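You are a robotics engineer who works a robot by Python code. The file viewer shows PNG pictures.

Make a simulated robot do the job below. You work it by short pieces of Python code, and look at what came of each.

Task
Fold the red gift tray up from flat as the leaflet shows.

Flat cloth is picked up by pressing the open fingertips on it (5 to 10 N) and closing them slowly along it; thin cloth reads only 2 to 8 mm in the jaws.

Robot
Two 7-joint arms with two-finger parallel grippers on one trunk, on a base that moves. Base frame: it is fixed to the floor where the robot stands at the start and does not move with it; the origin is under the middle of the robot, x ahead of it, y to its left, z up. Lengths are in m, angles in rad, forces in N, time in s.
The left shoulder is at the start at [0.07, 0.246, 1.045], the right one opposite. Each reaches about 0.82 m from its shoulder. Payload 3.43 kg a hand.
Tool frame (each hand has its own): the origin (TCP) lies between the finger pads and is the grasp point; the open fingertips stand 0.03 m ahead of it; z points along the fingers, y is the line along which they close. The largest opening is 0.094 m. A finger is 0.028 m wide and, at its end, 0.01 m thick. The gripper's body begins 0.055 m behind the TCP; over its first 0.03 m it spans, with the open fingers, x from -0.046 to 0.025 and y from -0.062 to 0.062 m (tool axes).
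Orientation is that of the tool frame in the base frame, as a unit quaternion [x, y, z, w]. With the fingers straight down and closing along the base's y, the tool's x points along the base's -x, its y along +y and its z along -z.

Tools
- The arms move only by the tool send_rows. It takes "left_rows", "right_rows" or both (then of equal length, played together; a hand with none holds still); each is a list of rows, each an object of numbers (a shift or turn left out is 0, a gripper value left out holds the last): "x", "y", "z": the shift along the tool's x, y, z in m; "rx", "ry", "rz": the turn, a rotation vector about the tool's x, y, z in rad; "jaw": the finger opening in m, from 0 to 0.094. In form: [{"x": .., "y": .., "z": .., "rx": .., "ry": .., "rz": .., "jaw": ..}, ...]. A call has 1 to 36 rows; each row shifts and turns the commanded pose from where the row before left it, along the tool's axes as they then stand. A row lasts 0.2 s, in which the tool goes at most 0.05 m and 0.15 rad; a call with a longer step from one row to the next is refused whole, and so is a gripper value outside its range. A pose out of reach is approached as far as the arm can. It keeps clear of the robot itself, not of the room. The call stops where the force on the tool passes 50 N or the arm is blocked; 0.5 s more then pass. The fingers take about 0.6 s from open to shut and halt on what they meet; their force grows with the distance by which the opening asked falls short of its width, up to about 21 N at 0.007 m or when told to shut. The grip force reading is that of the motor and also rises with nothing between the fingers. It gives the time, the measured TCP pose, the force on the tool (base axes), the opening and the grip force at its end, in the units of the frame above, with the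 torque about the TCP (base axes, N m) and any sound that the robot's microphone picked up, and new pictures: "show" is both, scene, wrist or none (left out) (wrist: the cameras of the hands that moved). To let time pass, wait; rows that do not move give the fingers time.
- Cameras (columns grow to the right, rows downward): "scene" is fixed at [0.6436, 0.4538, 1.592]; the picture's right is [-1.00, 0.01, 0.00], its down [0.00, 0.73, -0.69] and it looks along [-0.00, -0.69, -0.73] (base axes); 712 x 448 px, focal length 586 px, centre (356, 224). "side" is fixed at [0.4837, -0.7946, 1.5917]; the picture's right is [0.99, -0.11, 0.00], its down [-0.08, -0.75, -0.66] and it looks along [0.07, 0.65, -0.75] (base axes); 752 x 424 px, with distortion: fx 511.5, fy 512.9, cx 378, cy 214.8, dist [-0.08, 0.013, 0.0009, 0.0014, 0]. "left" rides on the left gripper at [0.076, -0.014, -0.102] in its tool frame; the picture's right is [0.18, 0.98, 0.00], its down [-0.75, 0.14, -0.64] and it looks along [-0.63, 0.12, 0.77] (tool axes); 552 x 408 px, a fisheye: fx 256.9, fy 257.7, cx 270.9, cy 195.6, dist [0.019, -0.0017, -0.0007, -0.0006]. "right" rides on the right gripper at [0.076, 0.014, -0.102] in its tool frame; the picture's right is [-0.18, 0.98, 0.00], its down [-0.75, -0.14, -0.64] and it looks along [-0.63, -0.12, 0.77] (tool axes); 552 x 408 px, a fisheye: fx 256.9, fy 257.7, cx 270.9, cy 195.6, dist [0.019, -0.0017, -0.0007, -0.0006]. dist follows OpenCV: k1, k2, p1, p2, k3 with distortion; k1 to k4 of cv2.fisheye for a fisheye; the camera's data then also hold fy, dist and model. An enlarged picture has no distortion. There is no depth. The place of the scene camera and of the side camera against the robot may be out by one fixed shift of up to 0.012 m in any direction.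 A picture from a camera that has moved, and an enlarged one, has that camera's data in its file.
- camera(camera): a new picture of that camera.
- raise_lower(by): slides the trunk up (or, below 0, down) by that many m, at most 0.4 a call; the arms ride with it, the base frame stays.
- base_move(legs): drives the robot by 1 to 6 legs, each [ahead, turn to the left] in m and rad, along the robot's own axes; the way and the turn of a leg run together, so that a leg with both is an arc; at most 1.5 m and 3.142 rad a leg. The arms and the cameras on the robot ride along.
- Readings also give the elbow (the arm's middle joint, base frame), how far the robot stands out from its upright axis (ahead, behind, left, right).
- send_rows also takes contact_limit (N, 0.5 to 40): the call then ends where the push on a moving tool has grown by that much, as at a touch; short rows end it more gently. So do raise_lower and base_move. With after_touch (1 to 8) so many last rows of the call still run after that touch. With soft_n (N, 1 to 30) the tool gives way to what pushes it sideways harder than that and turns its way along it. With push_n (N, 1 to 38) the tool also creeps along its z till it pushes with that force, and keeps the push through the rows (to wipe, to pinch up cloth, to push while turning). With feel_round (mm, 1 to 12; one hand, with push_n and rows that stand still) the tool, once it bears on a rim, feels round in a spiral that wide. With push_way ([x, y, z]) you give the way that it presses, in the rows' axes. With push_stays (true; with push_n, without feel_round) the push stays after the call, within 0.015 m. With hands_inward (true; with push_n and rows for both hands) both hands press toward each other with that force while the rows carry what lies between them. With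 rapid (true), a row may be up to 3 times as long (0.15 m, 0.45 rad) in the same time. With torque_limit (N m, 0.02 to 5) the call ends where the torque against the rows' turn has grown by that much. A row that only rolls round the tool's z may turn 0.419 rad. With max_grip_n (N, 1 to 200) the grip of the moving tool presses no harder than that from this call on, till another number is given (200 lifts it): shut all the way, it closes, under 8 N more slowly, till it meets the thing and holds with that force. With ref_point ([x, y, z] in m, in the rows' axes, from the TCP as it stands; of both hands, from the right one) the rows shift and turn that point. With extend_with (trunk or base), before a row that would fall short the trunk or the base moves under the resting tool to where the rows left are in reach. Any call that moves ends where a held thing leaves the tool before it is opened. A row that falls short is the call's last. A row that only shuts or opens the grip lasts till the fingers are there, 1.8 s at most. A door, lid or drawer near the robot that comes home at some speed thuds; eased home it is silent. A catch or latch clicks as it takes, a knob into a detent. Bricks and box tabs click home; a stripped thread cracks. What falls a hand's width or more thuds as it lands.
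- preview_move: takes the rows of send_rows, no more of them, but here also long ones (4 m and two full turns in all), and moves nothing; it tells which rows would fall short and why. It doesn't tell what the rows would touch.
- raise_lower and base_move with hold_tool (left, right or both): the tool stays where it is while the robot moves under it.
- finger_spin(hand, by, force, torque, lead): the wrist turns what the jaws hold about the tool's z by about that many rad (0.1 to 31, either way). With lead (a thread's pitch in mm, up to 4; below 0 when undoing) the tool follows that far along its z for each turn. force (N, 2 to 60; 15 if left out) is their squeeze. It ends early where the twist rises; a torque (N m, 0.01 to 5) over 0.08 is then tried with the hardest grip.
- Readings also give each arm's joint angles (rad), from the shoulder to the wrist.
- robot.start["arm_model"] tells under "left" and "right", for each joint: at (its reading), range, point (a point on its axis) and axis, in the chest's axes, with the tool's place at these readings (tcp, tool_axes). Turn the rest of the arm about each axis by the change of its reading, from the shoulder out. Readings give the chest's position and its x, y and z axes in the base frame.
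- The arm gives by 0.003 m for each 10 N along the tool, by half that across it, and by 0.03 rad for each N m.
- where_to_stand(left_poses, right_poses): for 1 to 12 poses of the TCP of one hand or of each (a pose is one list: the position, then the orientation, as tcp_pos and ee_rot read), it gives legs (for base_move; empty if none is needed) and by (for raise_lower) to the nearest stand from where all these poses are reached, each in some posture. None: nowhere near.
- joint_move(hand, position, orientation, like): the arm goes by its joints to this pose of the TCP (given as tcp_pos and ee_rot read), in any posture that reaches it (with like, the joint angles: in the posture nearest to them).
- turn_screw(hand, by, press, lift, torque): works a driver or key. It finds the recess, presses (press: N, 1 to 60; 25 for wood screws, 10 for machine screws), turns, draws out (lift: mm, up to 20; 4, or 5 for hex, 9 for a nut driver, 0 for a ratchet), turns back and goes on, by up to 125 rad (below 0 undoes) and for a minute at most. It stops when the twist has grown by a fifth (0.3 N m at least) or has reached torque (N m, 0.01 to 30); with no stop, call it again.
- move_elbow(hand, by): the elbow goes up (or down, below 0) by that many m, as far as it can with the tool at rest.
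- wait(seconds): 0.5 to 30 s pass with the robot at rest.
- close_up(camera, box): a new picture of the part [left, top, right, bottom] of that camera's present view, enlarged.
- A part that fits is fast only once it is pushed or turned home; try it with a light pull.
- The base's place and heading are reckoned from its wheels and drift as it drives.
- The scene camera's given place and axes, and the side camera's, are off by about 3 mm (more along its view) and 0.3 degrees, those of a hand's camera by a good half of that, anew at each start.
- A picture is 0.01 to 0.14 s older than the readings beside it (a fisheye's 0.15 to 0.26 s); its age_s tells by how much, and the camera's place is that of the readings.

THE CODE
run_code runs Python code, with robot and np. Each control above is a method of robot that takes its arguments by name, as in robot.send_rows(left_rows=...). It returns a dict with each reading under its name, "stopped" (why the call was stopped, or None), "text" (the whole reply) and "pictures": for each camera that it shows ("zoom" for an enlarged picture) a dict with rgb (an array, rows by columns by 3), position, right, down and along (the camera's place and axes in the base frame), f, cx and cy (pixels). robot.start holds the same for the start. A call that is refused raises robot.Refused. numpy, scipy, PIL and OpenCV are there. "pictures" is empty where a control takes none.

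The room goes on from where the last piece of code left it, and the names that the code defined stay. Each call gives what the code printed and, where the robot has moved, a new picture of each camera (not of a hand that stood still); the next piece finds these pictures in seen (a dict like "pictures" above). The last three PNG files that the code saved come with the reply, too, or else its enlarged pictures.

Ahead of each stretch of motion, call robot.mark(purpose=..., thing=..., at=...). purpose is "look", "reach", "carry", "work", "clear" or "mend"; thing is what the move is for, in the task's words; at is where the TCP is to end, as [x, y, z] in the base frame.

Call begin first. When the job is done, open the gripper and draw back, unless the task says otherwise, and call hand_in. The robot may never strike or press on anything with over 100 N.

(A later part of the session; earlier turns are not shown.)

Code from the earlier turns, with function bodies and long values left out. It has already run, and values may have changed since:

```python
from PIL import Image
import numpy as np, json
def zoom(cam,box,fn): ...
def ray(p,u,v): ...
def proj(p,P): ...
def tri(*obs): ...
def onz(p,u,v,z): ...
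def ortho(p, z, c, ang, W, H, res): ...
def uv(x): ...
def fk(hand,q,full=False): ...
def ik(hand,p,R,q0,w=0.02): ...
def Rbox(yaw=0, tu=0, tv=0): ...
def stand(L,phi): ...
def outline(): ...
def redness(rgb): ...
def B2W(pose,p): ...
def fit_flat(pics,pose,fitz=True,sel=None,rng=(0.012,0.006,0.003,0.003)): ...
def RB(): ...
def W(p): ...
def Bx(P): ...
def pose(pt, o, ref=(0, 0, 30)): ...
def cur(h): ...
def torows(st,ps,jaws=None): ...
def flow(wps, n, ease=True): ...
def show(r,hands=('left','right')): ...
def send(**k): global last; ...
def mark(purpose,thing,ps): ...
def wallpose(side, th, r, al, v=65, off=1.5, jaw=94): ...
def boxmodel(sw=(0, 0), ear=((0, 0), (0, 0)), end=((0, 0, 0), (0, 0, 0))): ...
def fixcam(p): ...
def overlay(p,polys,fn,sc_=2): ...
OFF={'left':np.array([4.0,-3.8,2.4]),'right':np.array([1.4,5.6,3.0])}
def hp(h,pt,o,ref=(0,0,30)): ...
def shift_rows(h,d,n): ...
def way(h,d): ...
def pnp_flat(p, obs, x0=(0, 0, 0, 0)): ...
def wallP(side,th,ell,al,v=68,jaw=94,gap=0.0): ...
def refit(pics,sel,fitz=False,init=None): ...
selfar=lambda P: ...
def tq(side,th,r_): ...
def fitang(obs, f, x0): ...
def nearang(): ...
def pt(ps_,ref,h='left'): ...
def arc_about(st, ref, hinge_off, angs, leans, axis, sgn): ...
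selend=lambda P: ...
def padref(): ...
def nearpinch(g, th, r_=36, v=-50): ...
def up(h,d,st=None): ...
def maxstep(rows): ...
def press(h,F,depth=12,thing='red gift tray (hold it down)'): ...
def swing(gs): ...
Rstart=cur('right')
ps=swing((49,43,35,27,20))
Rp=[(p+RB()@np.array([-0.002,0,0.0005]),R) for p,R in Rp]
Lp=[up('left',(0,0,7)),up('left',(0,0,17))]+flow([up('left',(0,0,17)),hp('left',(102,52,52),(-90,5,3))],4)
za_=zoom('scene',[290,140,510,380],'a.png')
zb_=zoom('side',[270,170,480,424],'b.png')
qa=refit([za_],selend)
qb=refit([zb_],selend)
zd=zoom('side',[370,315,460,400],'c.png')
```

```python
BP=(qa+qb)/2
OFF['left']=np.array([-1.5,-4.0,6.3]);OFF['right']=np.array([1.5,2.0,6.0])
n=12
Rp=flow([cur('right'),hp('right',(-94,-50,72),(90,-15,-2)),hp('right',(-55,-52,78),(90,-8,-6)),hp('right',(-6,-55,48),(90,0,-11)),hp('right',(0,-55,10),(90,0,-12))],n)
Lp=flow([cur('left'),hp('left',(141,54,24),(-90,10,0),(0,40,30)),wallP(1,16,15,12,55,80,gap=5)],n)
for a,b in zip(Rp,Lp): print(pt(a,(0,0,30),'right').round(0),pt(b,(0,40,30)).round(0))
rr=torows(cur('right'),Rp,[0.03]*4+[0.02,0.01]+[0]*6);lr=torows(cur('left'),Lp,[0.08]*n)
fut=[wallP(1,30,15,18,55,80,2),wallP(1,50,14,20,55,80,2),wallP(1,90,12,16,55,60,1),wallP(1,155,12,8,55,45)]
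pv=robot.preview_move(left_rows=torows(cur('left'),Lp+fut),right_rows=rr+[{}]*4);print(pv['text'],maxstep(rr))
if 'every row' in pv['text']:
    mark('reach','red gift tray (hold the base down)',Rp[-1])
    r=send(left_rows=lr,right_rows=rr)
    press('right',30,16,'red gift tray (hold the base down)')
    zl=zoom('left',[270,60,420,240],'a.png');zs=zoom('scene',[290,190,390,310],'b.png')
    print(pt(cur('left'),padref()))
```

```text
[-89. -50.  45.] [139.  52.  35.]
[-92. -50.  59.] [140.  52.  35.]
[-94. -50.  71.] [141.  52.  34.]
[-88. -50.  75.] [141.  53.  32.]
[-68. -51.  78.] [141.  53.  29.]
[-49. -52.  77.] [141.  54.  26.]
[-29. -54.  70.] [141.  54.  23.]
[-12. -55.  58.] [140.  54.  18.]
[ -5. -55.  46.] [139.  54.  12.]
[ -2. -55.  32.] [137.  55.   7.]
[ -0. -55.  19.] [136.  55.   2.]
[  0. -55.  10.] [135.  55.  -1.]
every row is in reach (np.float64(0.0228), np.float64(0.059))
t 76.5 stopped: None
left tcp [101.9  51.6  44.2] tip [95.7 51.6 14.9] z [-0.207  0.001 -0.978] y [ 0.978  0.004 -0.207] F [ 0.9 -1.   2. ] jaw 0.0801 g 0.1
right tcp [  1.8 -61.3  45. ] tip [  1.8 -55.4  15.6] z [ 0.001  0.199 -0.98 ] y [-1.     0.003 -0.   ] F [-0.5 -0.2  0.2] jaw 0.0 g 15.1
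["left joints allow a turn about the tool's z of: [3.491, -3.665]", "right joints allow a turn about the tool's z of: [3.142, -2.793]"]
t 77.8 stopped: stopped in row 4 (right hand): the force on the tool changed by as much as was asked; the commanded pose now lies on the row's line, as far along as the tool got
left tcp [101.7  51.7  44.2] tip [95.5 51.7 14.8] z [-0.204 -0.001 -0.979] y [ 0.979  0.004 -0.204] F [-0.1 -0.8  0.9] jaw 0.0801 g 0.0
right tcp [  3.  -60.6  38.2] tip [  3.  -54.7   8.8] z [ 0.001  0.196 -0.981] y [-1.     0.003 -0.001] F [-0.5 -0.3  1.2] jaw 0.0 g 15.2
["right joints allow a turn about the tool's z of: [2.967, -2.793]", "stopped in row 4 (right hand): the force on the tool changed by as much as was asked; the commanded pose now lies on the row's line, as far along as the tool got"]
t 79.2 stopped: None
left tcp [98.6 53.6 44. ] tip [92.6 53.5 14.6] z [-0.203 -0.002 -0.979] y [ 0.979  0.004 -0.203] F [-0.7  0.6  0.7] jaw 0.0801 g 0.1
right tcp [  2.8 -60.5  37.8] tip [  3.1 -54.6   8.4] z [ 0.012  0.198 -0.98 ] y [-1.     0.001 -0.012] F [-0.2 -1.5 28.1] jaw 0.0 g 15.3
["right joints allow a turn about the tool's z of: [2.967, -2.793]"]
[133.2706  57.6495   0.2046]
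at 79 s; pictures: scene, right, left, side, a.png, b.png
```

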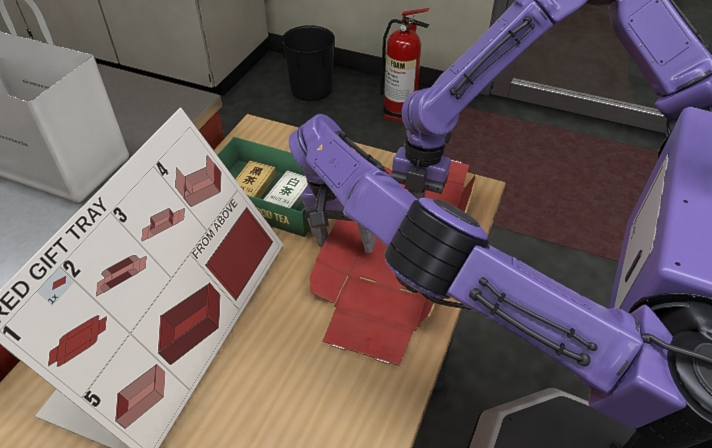

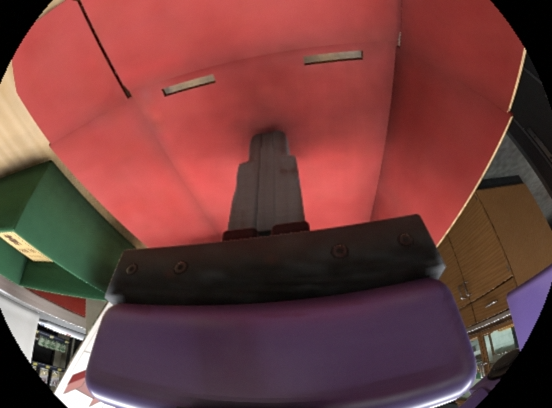

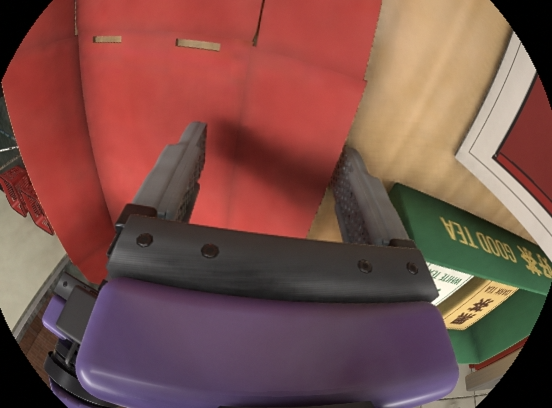

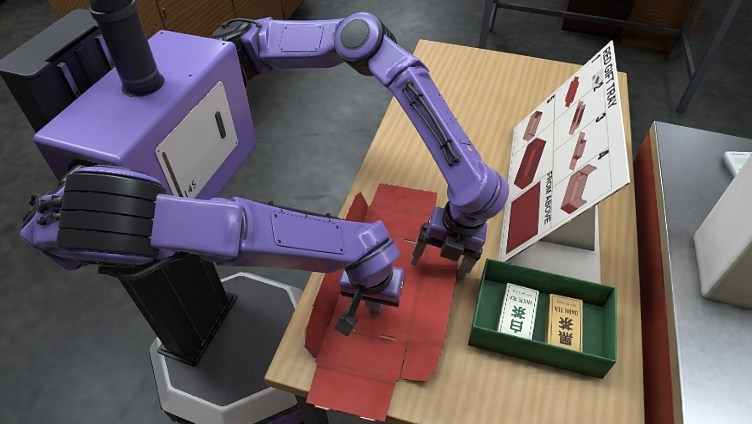

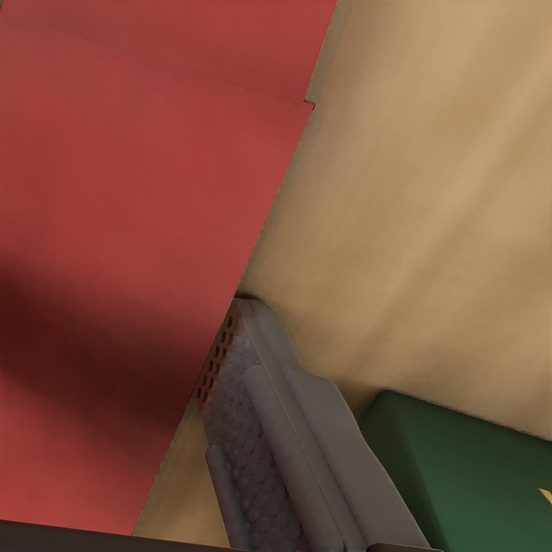

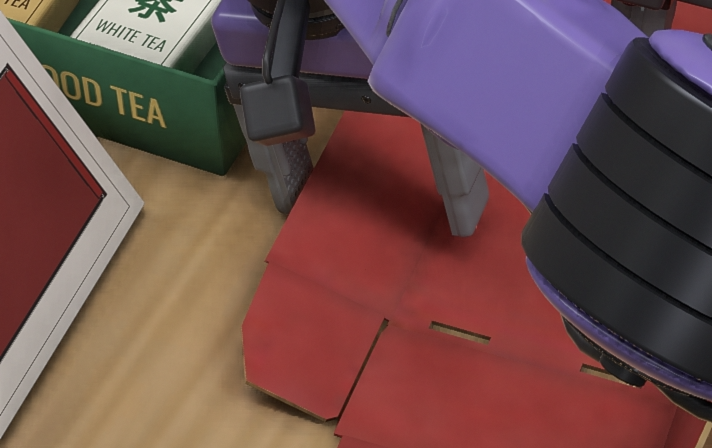

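```python
p,R=cur('left')
for px in((311,104),(240,280),(140,512)):
    X=onz(zl,*px,BP[3]+0.0045+0.0175);print(Bx(X).round(1),(R.T@(X-p)*1000).round(1))
seq=[(17,15,13,80,0),(22,15,15,80,0),(29,15,17,80,0),(37,15,19,80,0),(46,14,20,80,0),(56,14,20,80,0),(67,13,19,76,0),(80,12,18,68,0),(94,12,16,58,0),(108,12,14,48,0),(121,12,12,42,0),(130,12,11,42,0),(134,12,10,42,0)]
ps=[wallP(1,t,l,a,56,j,g+1) for t,l,a,j,g in seq]
print(robot.preview_move(left_rows=torows(cur('left'),ps))['text'])
```

```text
[130.5 107.3  22. ] [53.7 35.9 15. ]
[131.1  74.7  22. ] [21.  36.4 14.9]
[131.    5.8  22. ] [-47.9  35.9  15.1]
every row is in reach
at 79 s; pictures: scene, side
```

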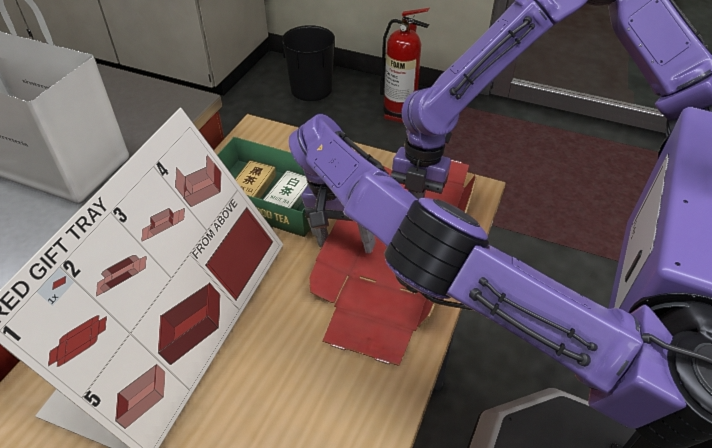

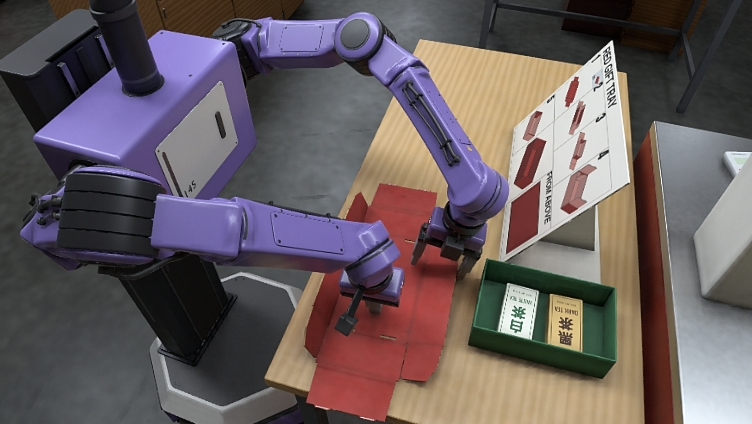

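```python
mark('work','red gift tray (fold far side wall up)',ps[-1])
r=send(left_rows=torows(cur('left'),ps,[s[3]/1000 for s in seq])+[{}]*2)
print(pt(cur('left'),padref()))
zd=zoom('side',[340,290,460,400],'c.png');overlay(zd,boxmodel((72,134)),'c.png')
zs=zoom('scene',[300,210,430,340],'b.png');overlay(zs,boxmodel((72,134)),'b.png')
pr=robot.camera(camera='right')['pictures']['right'];Image.fromarray(pr['rgb']).save('a.png')
```

```text
t 82.3 stopped: None
left tcp [21.7 49.9 79.4] tip [16.6 49.9 49.8] z [-0.168  0.    -0.986] y [ 0.986  0.004 -0.168] F [ 4.  -0.5  1.7] jaw 0.0428 g 1.6
right tcp [  2.6 -60.5  37.8] tip [  3.  -54.6   8.4] z [ 0.011  0.196 -0.98 ] y [-1.     0.001 -0.011] F [-0.4 -0.6 29.1] jaw 0.0 g 15.1
["left joints allow a turn about the tool's z of: [3.84, -2.793]"]
[39.2463 54.0081 39.9393]
at 82 s; pictures: scene, left, side, c.png, b.png, a.png
```

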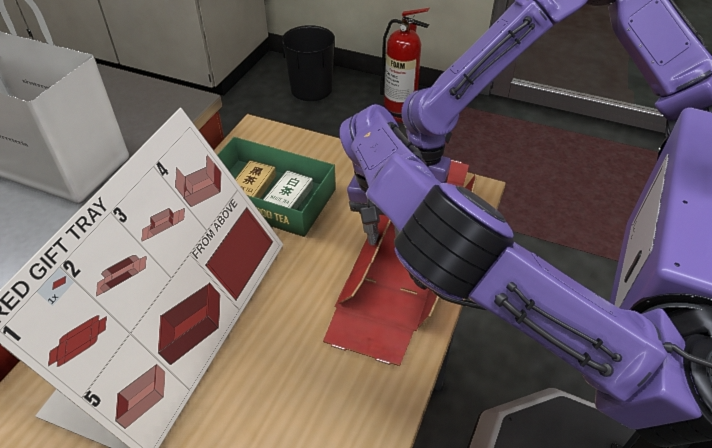

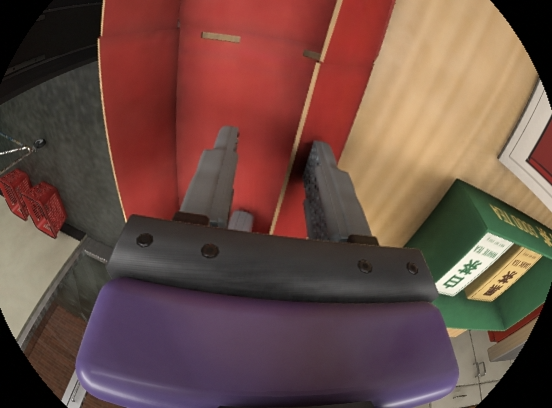

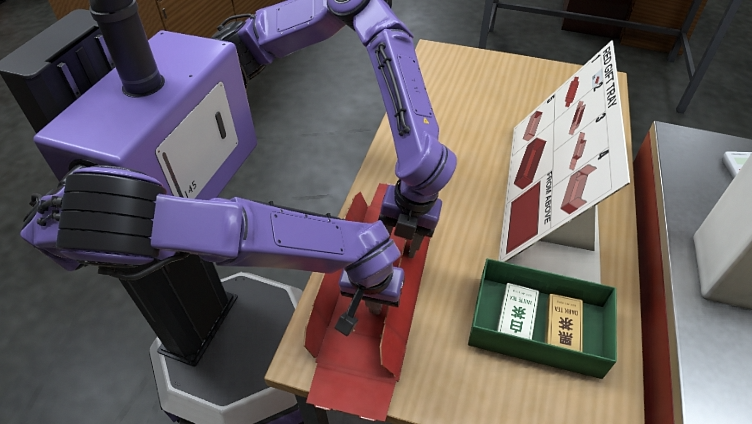

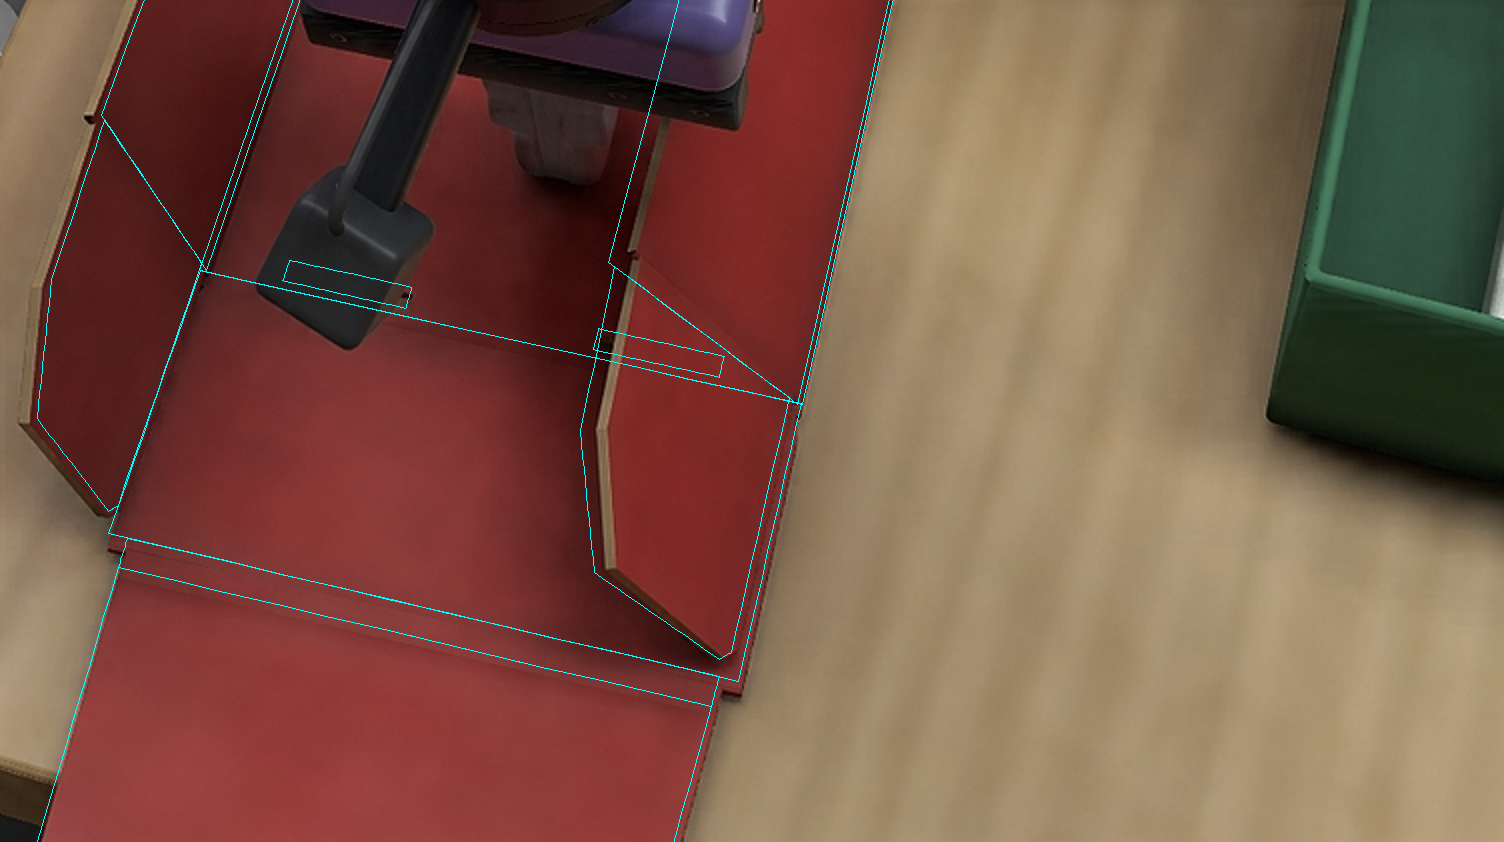

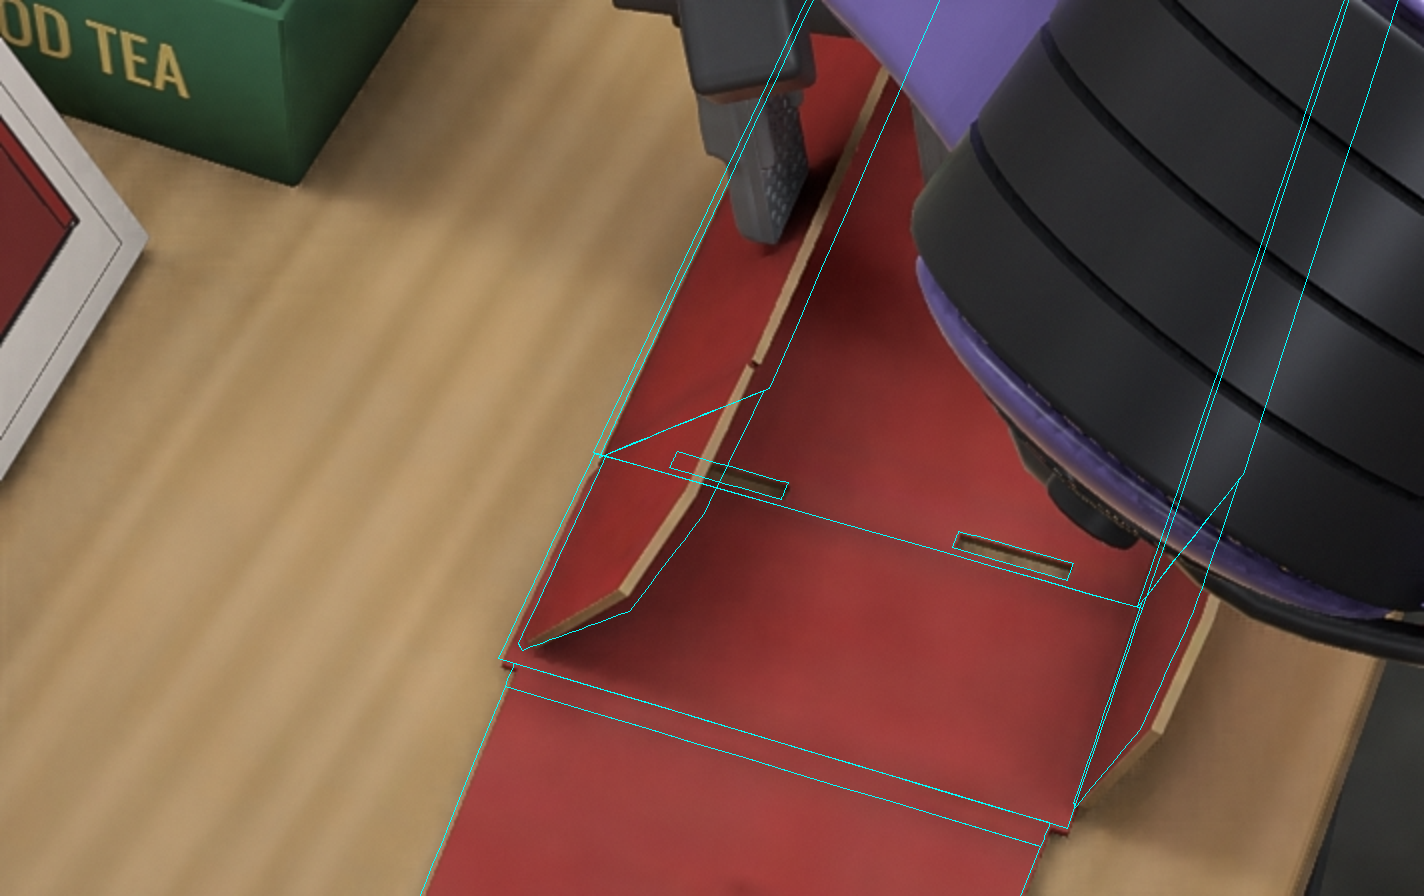

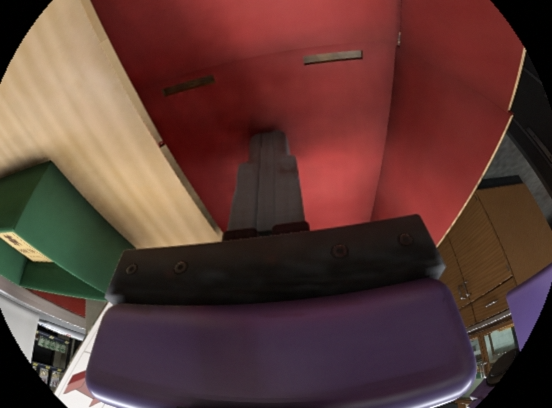

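```python
ps=[wallP(1,t,12,a,56,42,0) for t,a in((138,9),(143,8),(148,7),(153,6),(158,5))]
mark('work','red gift tray (crease far side wall)',ps[-1])
r=send(left_rows=torows(cur('left'),ps)+[{}],contact_limit=4)
print(pt(cur('left'),padref()))
zd=zoom('side',[340,290,460,400],'c.png');overlay(zd,boxmodel((72,150)),'c.png')
zs=zoom('scene',[300,210,430,340],'b.png');overlay(zs,boxmodel((72,150)),'b.png')
pr=robot.camera(camera='right')['pictures']['right'];Image.fromarray(pr['rgb']).save('a.png')
```

```text
t 83.6 stopped: stopped in row 3 (left hand): the force on the tool changed by as much as was asked; the commanded pose now lies on the row's line, as far along as the tool got
left tcp [17.6 50.7 75.4] tip [13.2 50.6 45.7] z [-0.147 -0.001 -0.989] y [ 0.989 -0.005 -0.147] F [ 1.5 -1.4  1.8] jaw 0.0422 g 1.5
right tcp [  2.6 -60.5  37.8] tip [  2.9 -54.5   8.4] z [ 0.01   0.199 -0.98 ] y [-1.     0.001 -0.01 ] F [-0.5 -0.2 27.9] jaw 0.0 g 15.2
["left joints allow a turn about the tool's z of: [3.84, -2.618]", "stopped in row 3 (left hand): the force on the tool changed by as much as was asked; the commanded pose now lies on the row's line, as far along as the tool got"]
[35.524  54.5165 36.3206]
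at 84 s; pictures: scene, left, side, c.png, b.png, a.png
```

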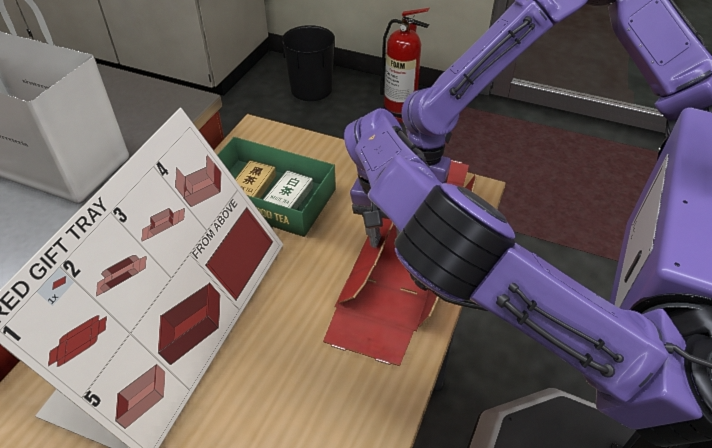

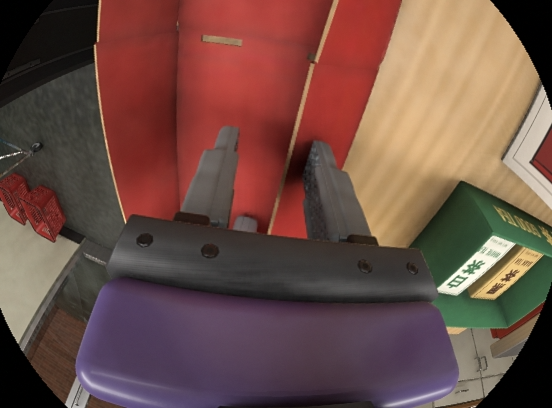

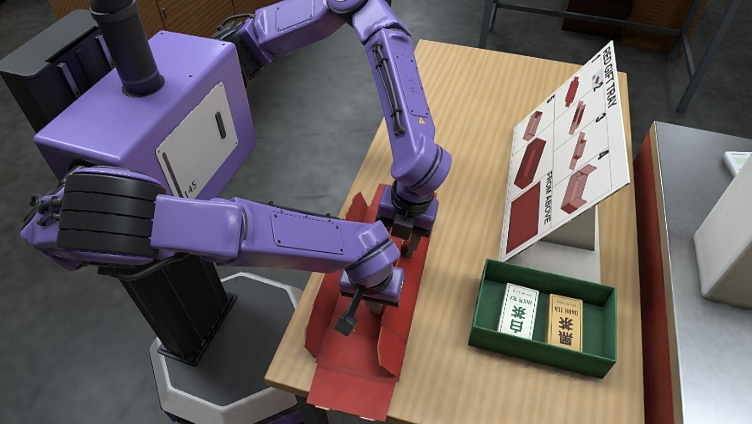

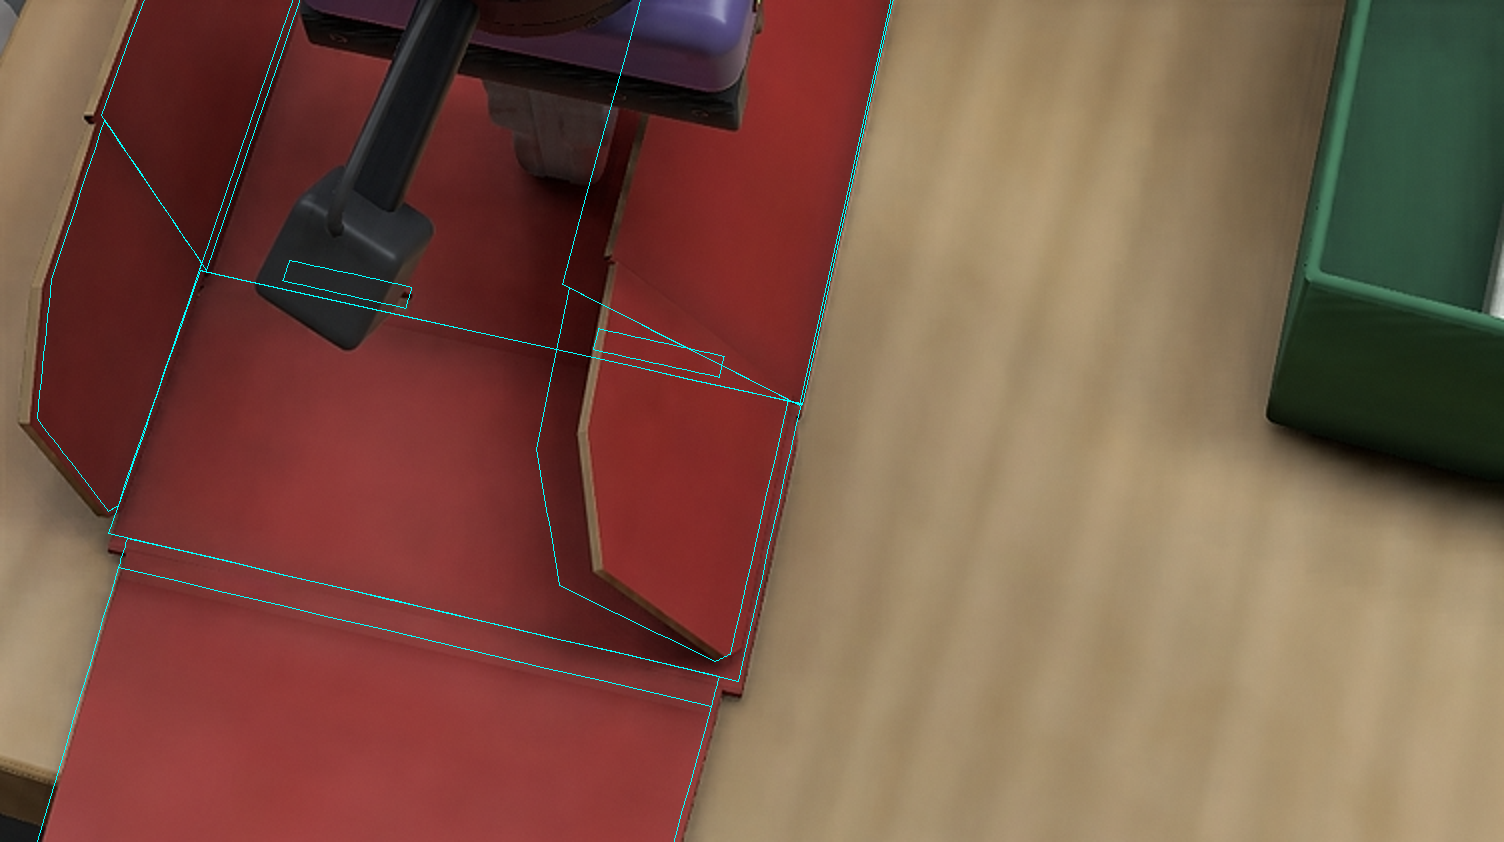

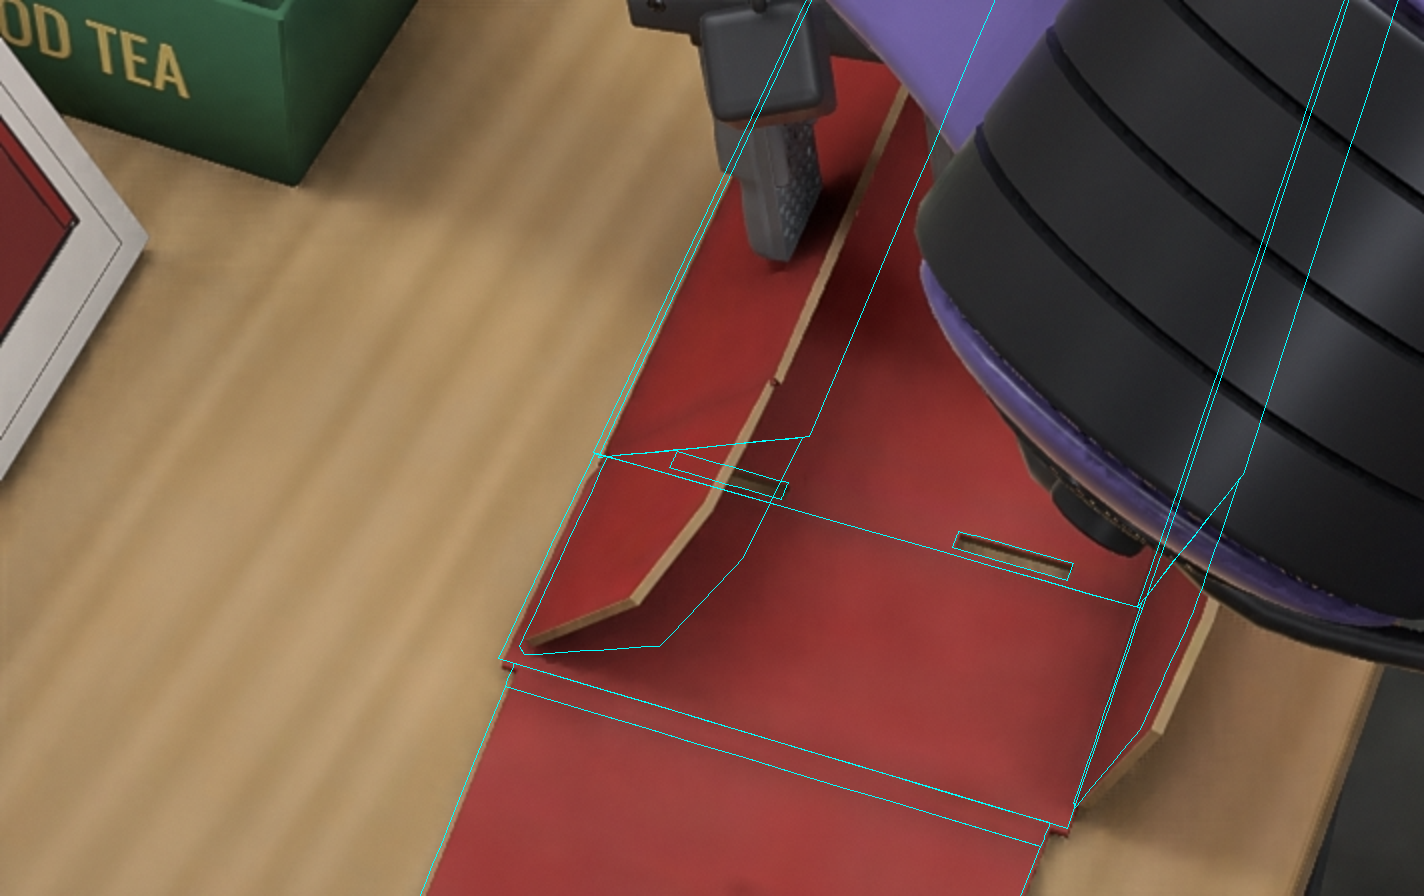

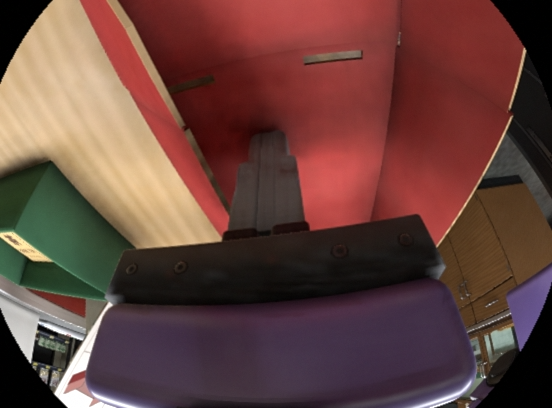

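```python
def wallframe(h,su,sv,a,b,c,jaw,th=70,lean=None):
    t=np.radians(th);d=np.array([su*np.cos(t),0,np.sin(t)]);nn=np.array([-su*np.sin(t),0,np.cos(t)])
    P=np.array([su*70.5,sv*110.6,-1.5])+a*d+np.array([0,sv*b,0])+c*nn
    yaw=-90 if h=='left' else 90;sy=su if h=='left' else -su
    return hp(h,P,(yaw,su*((90-th) if lean is None else lean),0),(0,sy*jaw/2,30))
def earpose(h,su,sv,e,a=18,jaw=28,gap=0,th=70):
    E=np.radians(e);n=np.array([np.sin(E),-np.cos(E)])*(1.5+gap)
    if e<=90: b0,c0=48*np.array([np.cos(E),np.sin(E)])+n
    else:
        r2=np.interp(e,[90,110,125],[36,43,48]);b0,c0=r2*np.array([np.cos(E),np.sin(E)])+n;c0+=12
    return wallframe(h,su,sv,a,b0+14,c0,jaw,th)
ES=(4,14,27,42,58,74,90,104,117,128,136,140)
back=[wallP(1,t,12,a,56,j,0) for t,a,j in((132,10,42),(118,12,38),(100,15,33),(82,18,28))]
ps=back+flow([back[-1],wallframe('left',1,1,44,-30,-9,28),wallframe('left',1,1,24,40,-9,28),earpose('left',1,1,0,gap=6)],8)
for p in ps: print(pt(p,(0,14,30)).round(0))
ear1=[earpose('left',1,1,e) for e in ES];ear2=[earpose('left',-1,1,e) for e in ES]
print(maxstep(torows(cur('left'),ps+ear1)))
print(robot.preview_move(left_rows=torows(cur('left'),ps+ear1[::2]+[ear1[-1],hp('left',(0,150,90),(-90,0,0))]+ear2[::2]+[ear2[-1]]))['text'])
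```

```text
[31. 56. 39.]
[44. 56. 46.]
[62. 56. 51.]
[80. 56. 50.]
[86. 63. 46.]
[92. 75. 39.]
[95. 90. 33.]
[ 94. 110.  28.]
[ 90. 131.  23.]
[ 87. 149.  18.]
[ 85. 164.  15.]
[ 84. 173.  13.]
(np.float64(0.0219), np.float64(0.052))
every row is in reach
at 84 s; pictures: scene, side
```

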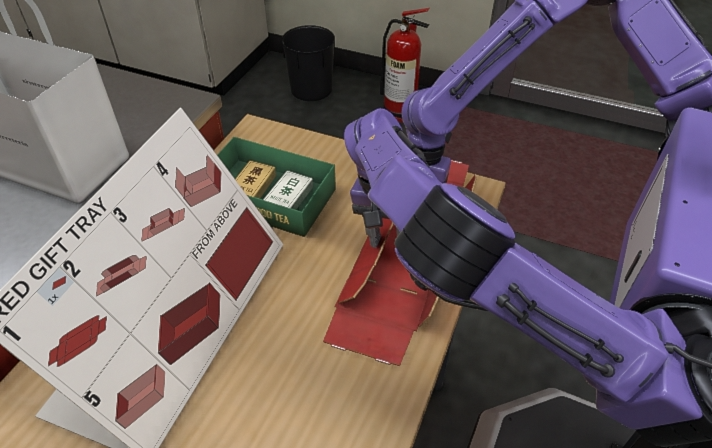

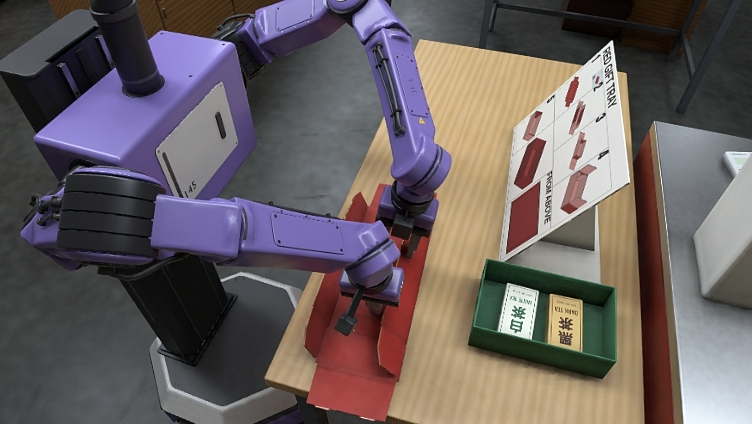

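```python
mark('reach','red gift tray (far left ear)',ps[-1])
r=send(left_rows=torows(cur('left'),ps,[0.042,0.038,0.033]+[0.028]*9))
zs=zoom('scene',[300,210,430,340],'a.png');overlay(zs,boxmodel((70,69)),'a.png')
ps=ear1[:7]
mark('work','red gift tray (fold far left ear in)',ps[-1])
r=send(left_rows=torows(cur('left'),ps))
zs=zoom('scene',[300,210,430,340],'b.png');overlay(zs,boxmodel((70,70),((0,0),(0,90))),'b.png')
```

```text
t 87.3 stopped: None
left tcp [ 81.5 173.1  49.5] tip [ 71.4 173.3  21.3] z [-0.339  0.006 -0.941] y [ 0.941  0.003 -0.339] F [-0.9  0.  -0.7] jaw 0.0283 g 0.1
right tcp [  2.6 -60.4  37.8] tip [  2.9 -54.5   8.4] z [ 0.01   0.197 -0.98 ] y [-1.     0.005 -0.009] F [-1.8 -1.6 30.4] jaw 0.0 g 14.8
["left joints allow a turn about the tool's z of: [3.491, -4.014]"]
t 89.3 stopped: None
left tcp [ 26.1 120.6  72.5] tip [ 15.9 120.4  44.3] z [-0.342 -0.004 -0.94 ] y [ 0.94   0.002 -0.342] F [-0.8  1.   0.5] jaw 0.0285 g 0.3
right tcp [  2.6 -60.4  37.8] tip [  2.8 -54.5   8.4] z [ 0.009  0.196 -0.981] y [-1.     0.005 -0.008] F [-1.7 -2.2 30.6] jaw 0.0 g 15.2
["left joints allow a turn about the tool's z of: [3.84, -3.491]"]
at 89 s; pictures: scene, left, side, a.png, b.png
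```

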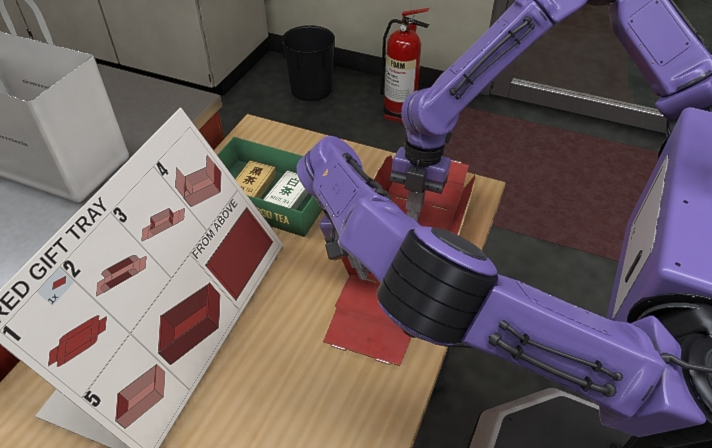

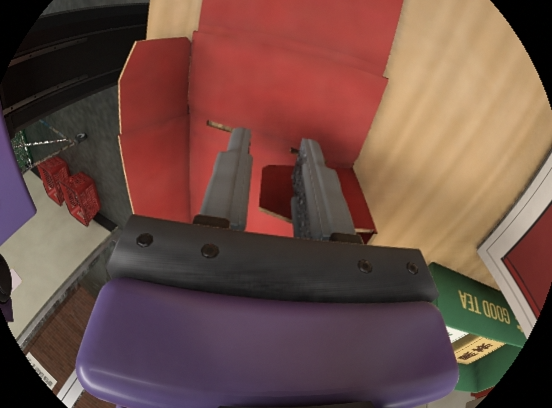

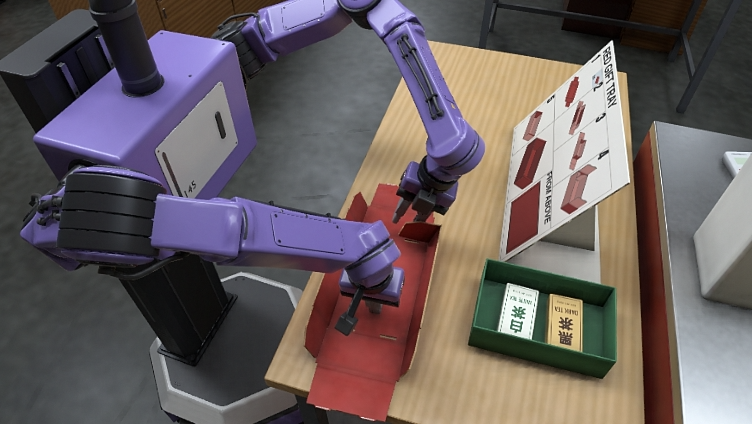

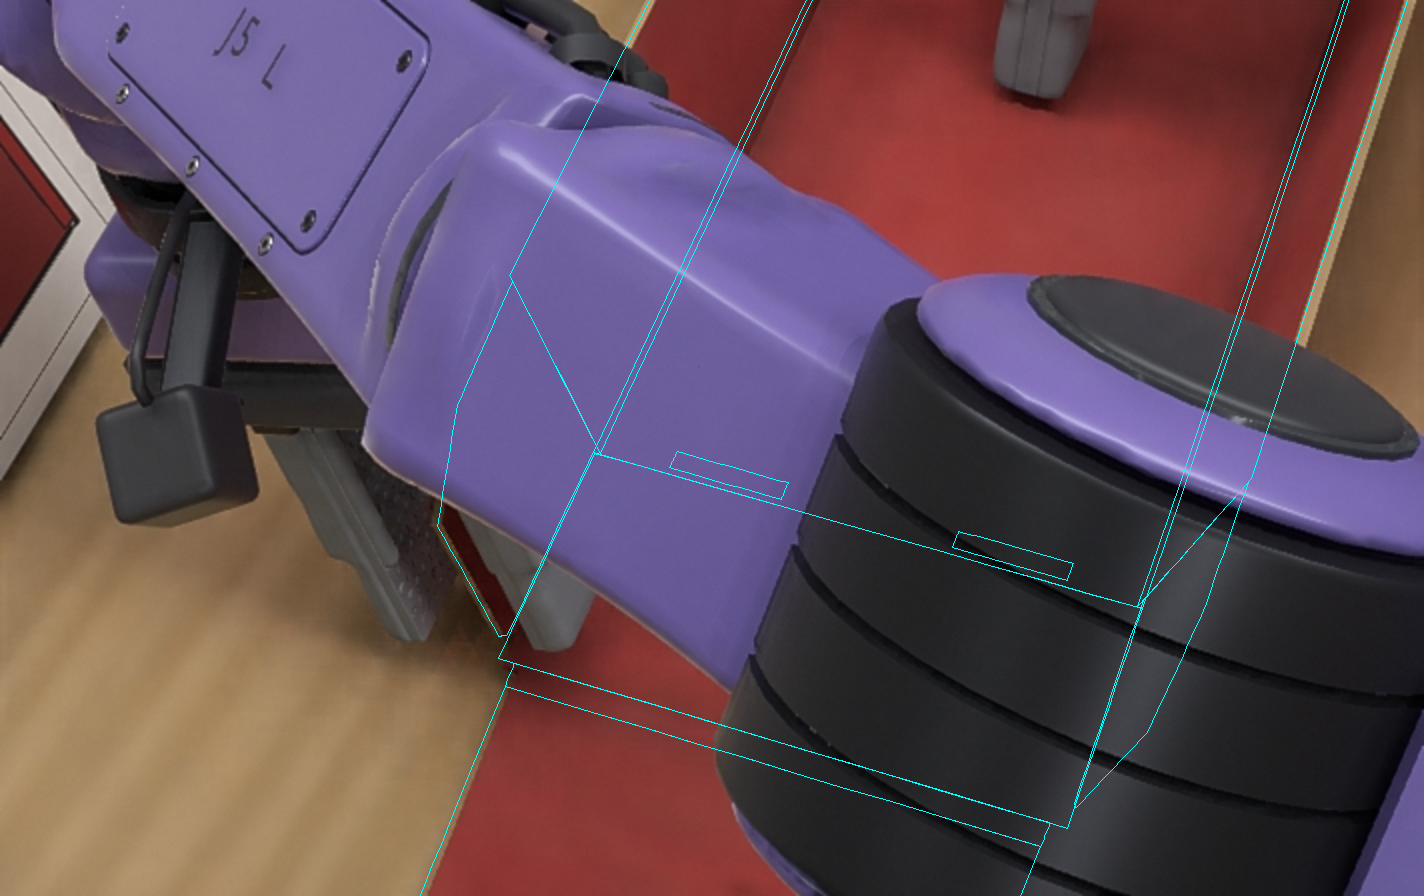

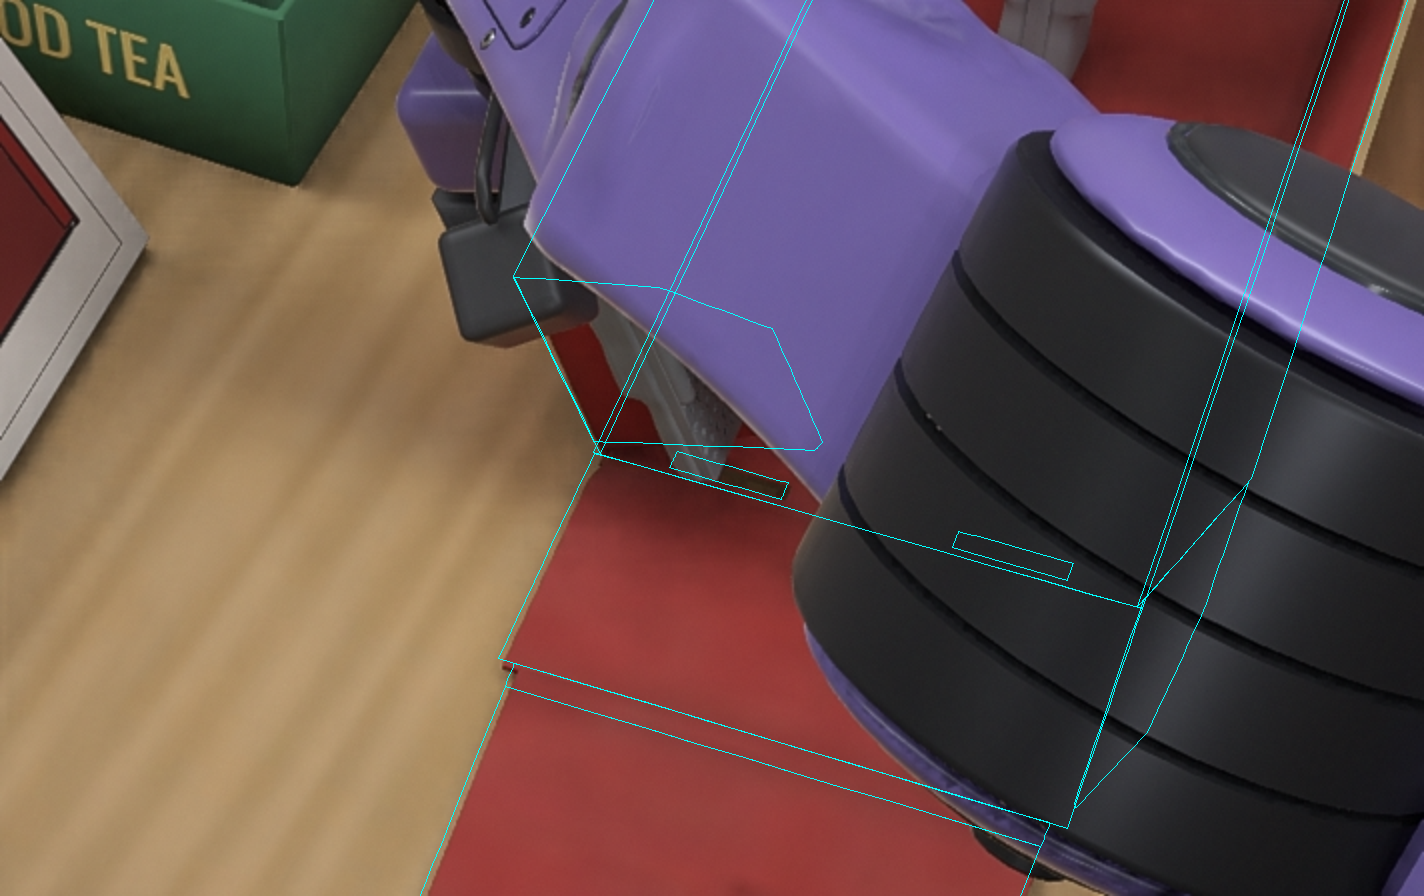

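```python
ps=ear1[7:]
mark('work','red gift tray (crease far left ear)',ps[-1])
r=send(left_rows=torows(cur('left'),ps)+[{}])
zd=zoom('side',[340,190,460,290],'a.png');overlay(zd,boxmodel((70,70),((0,0),(0,135))),'a.png')
wp=[cur('left'),earpose('left',1,1,112,a=24),earpose('left',1,1,86,a=34),earpose('left',1,1,62,a=52),hp('left',(0,165,80),(-90,0,0)),wallframe('left',-1,1,68,62,-10,28),wallframe('left',-1,1,44,62,-9,28),earpose('left',-1,1,0,gap=6)]
ps=flow(wp,17)
for p in ps: print(pt(p,(0,14,30)).round(0),pt(p,(0,-14,30)).round(0))
print(maxstep(torows(cur('left'),ps)))
```

```text
t 90.6 stopped: None
left tcp [30.9 85.4 68.5] tip [20.6 85.5 40.3] z [-0.346  0.005 -0.938] y [ 0.938 -0.006 -0.346] F [-0.2  2.  -0.5] jaw 0.0284 g 0.0
right tcp [  2.6 -60.4  37.8] tip [  2.9 -54.5   8.4] z [ 0.01   0.197 -0.98 ] y [-1.     0.005 -0.009] F [-2.  -1.6 30. ] jaw 0.0 g 15.1
["left joints allow a turn about the tool's z of: [3.84, -3.316]"]
[32. 98. 34.] [ 6. 98. 43.]
[ 29. 110.  39.] [  3. 110.  49.]
[ 35. 125.  45.] [  8. 125.  54.]
[ 46. 142.  56.] [ 20. 142.  66.]
[ 48. 152.  65.] [ 22. 152.  73.]
[ 44. 157.  70.] [ 17. 157.  77.]
[ 36. 160.  75.] [  8. 160.  79.]
[ 25. 162.  78.] [ -3. 162.  80.]
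[ 13. 165.  80.] [-15. 165.  80.]
[ -9. 168.  80.] [-36. 168.  78.]
[-37. 171.  79.] [-65. 171.  74.]
[-62. 172.  76.] [-89. 172.  69.]
[-75. 173.  71.] [-102.  173.   63.]
[-75. 173.  62.] [-101.  173.   53.]
[-67. 173.  44.] [-93. 173.  34.]
[-61. 173.  31.] [-88. 173.  22.]
[-57. 173.  22.] [-84. 173.  13.]
(np.float64(0.0309), np.float64(0.083))
at 91 s; pictures: scene, left, side, a.png
```

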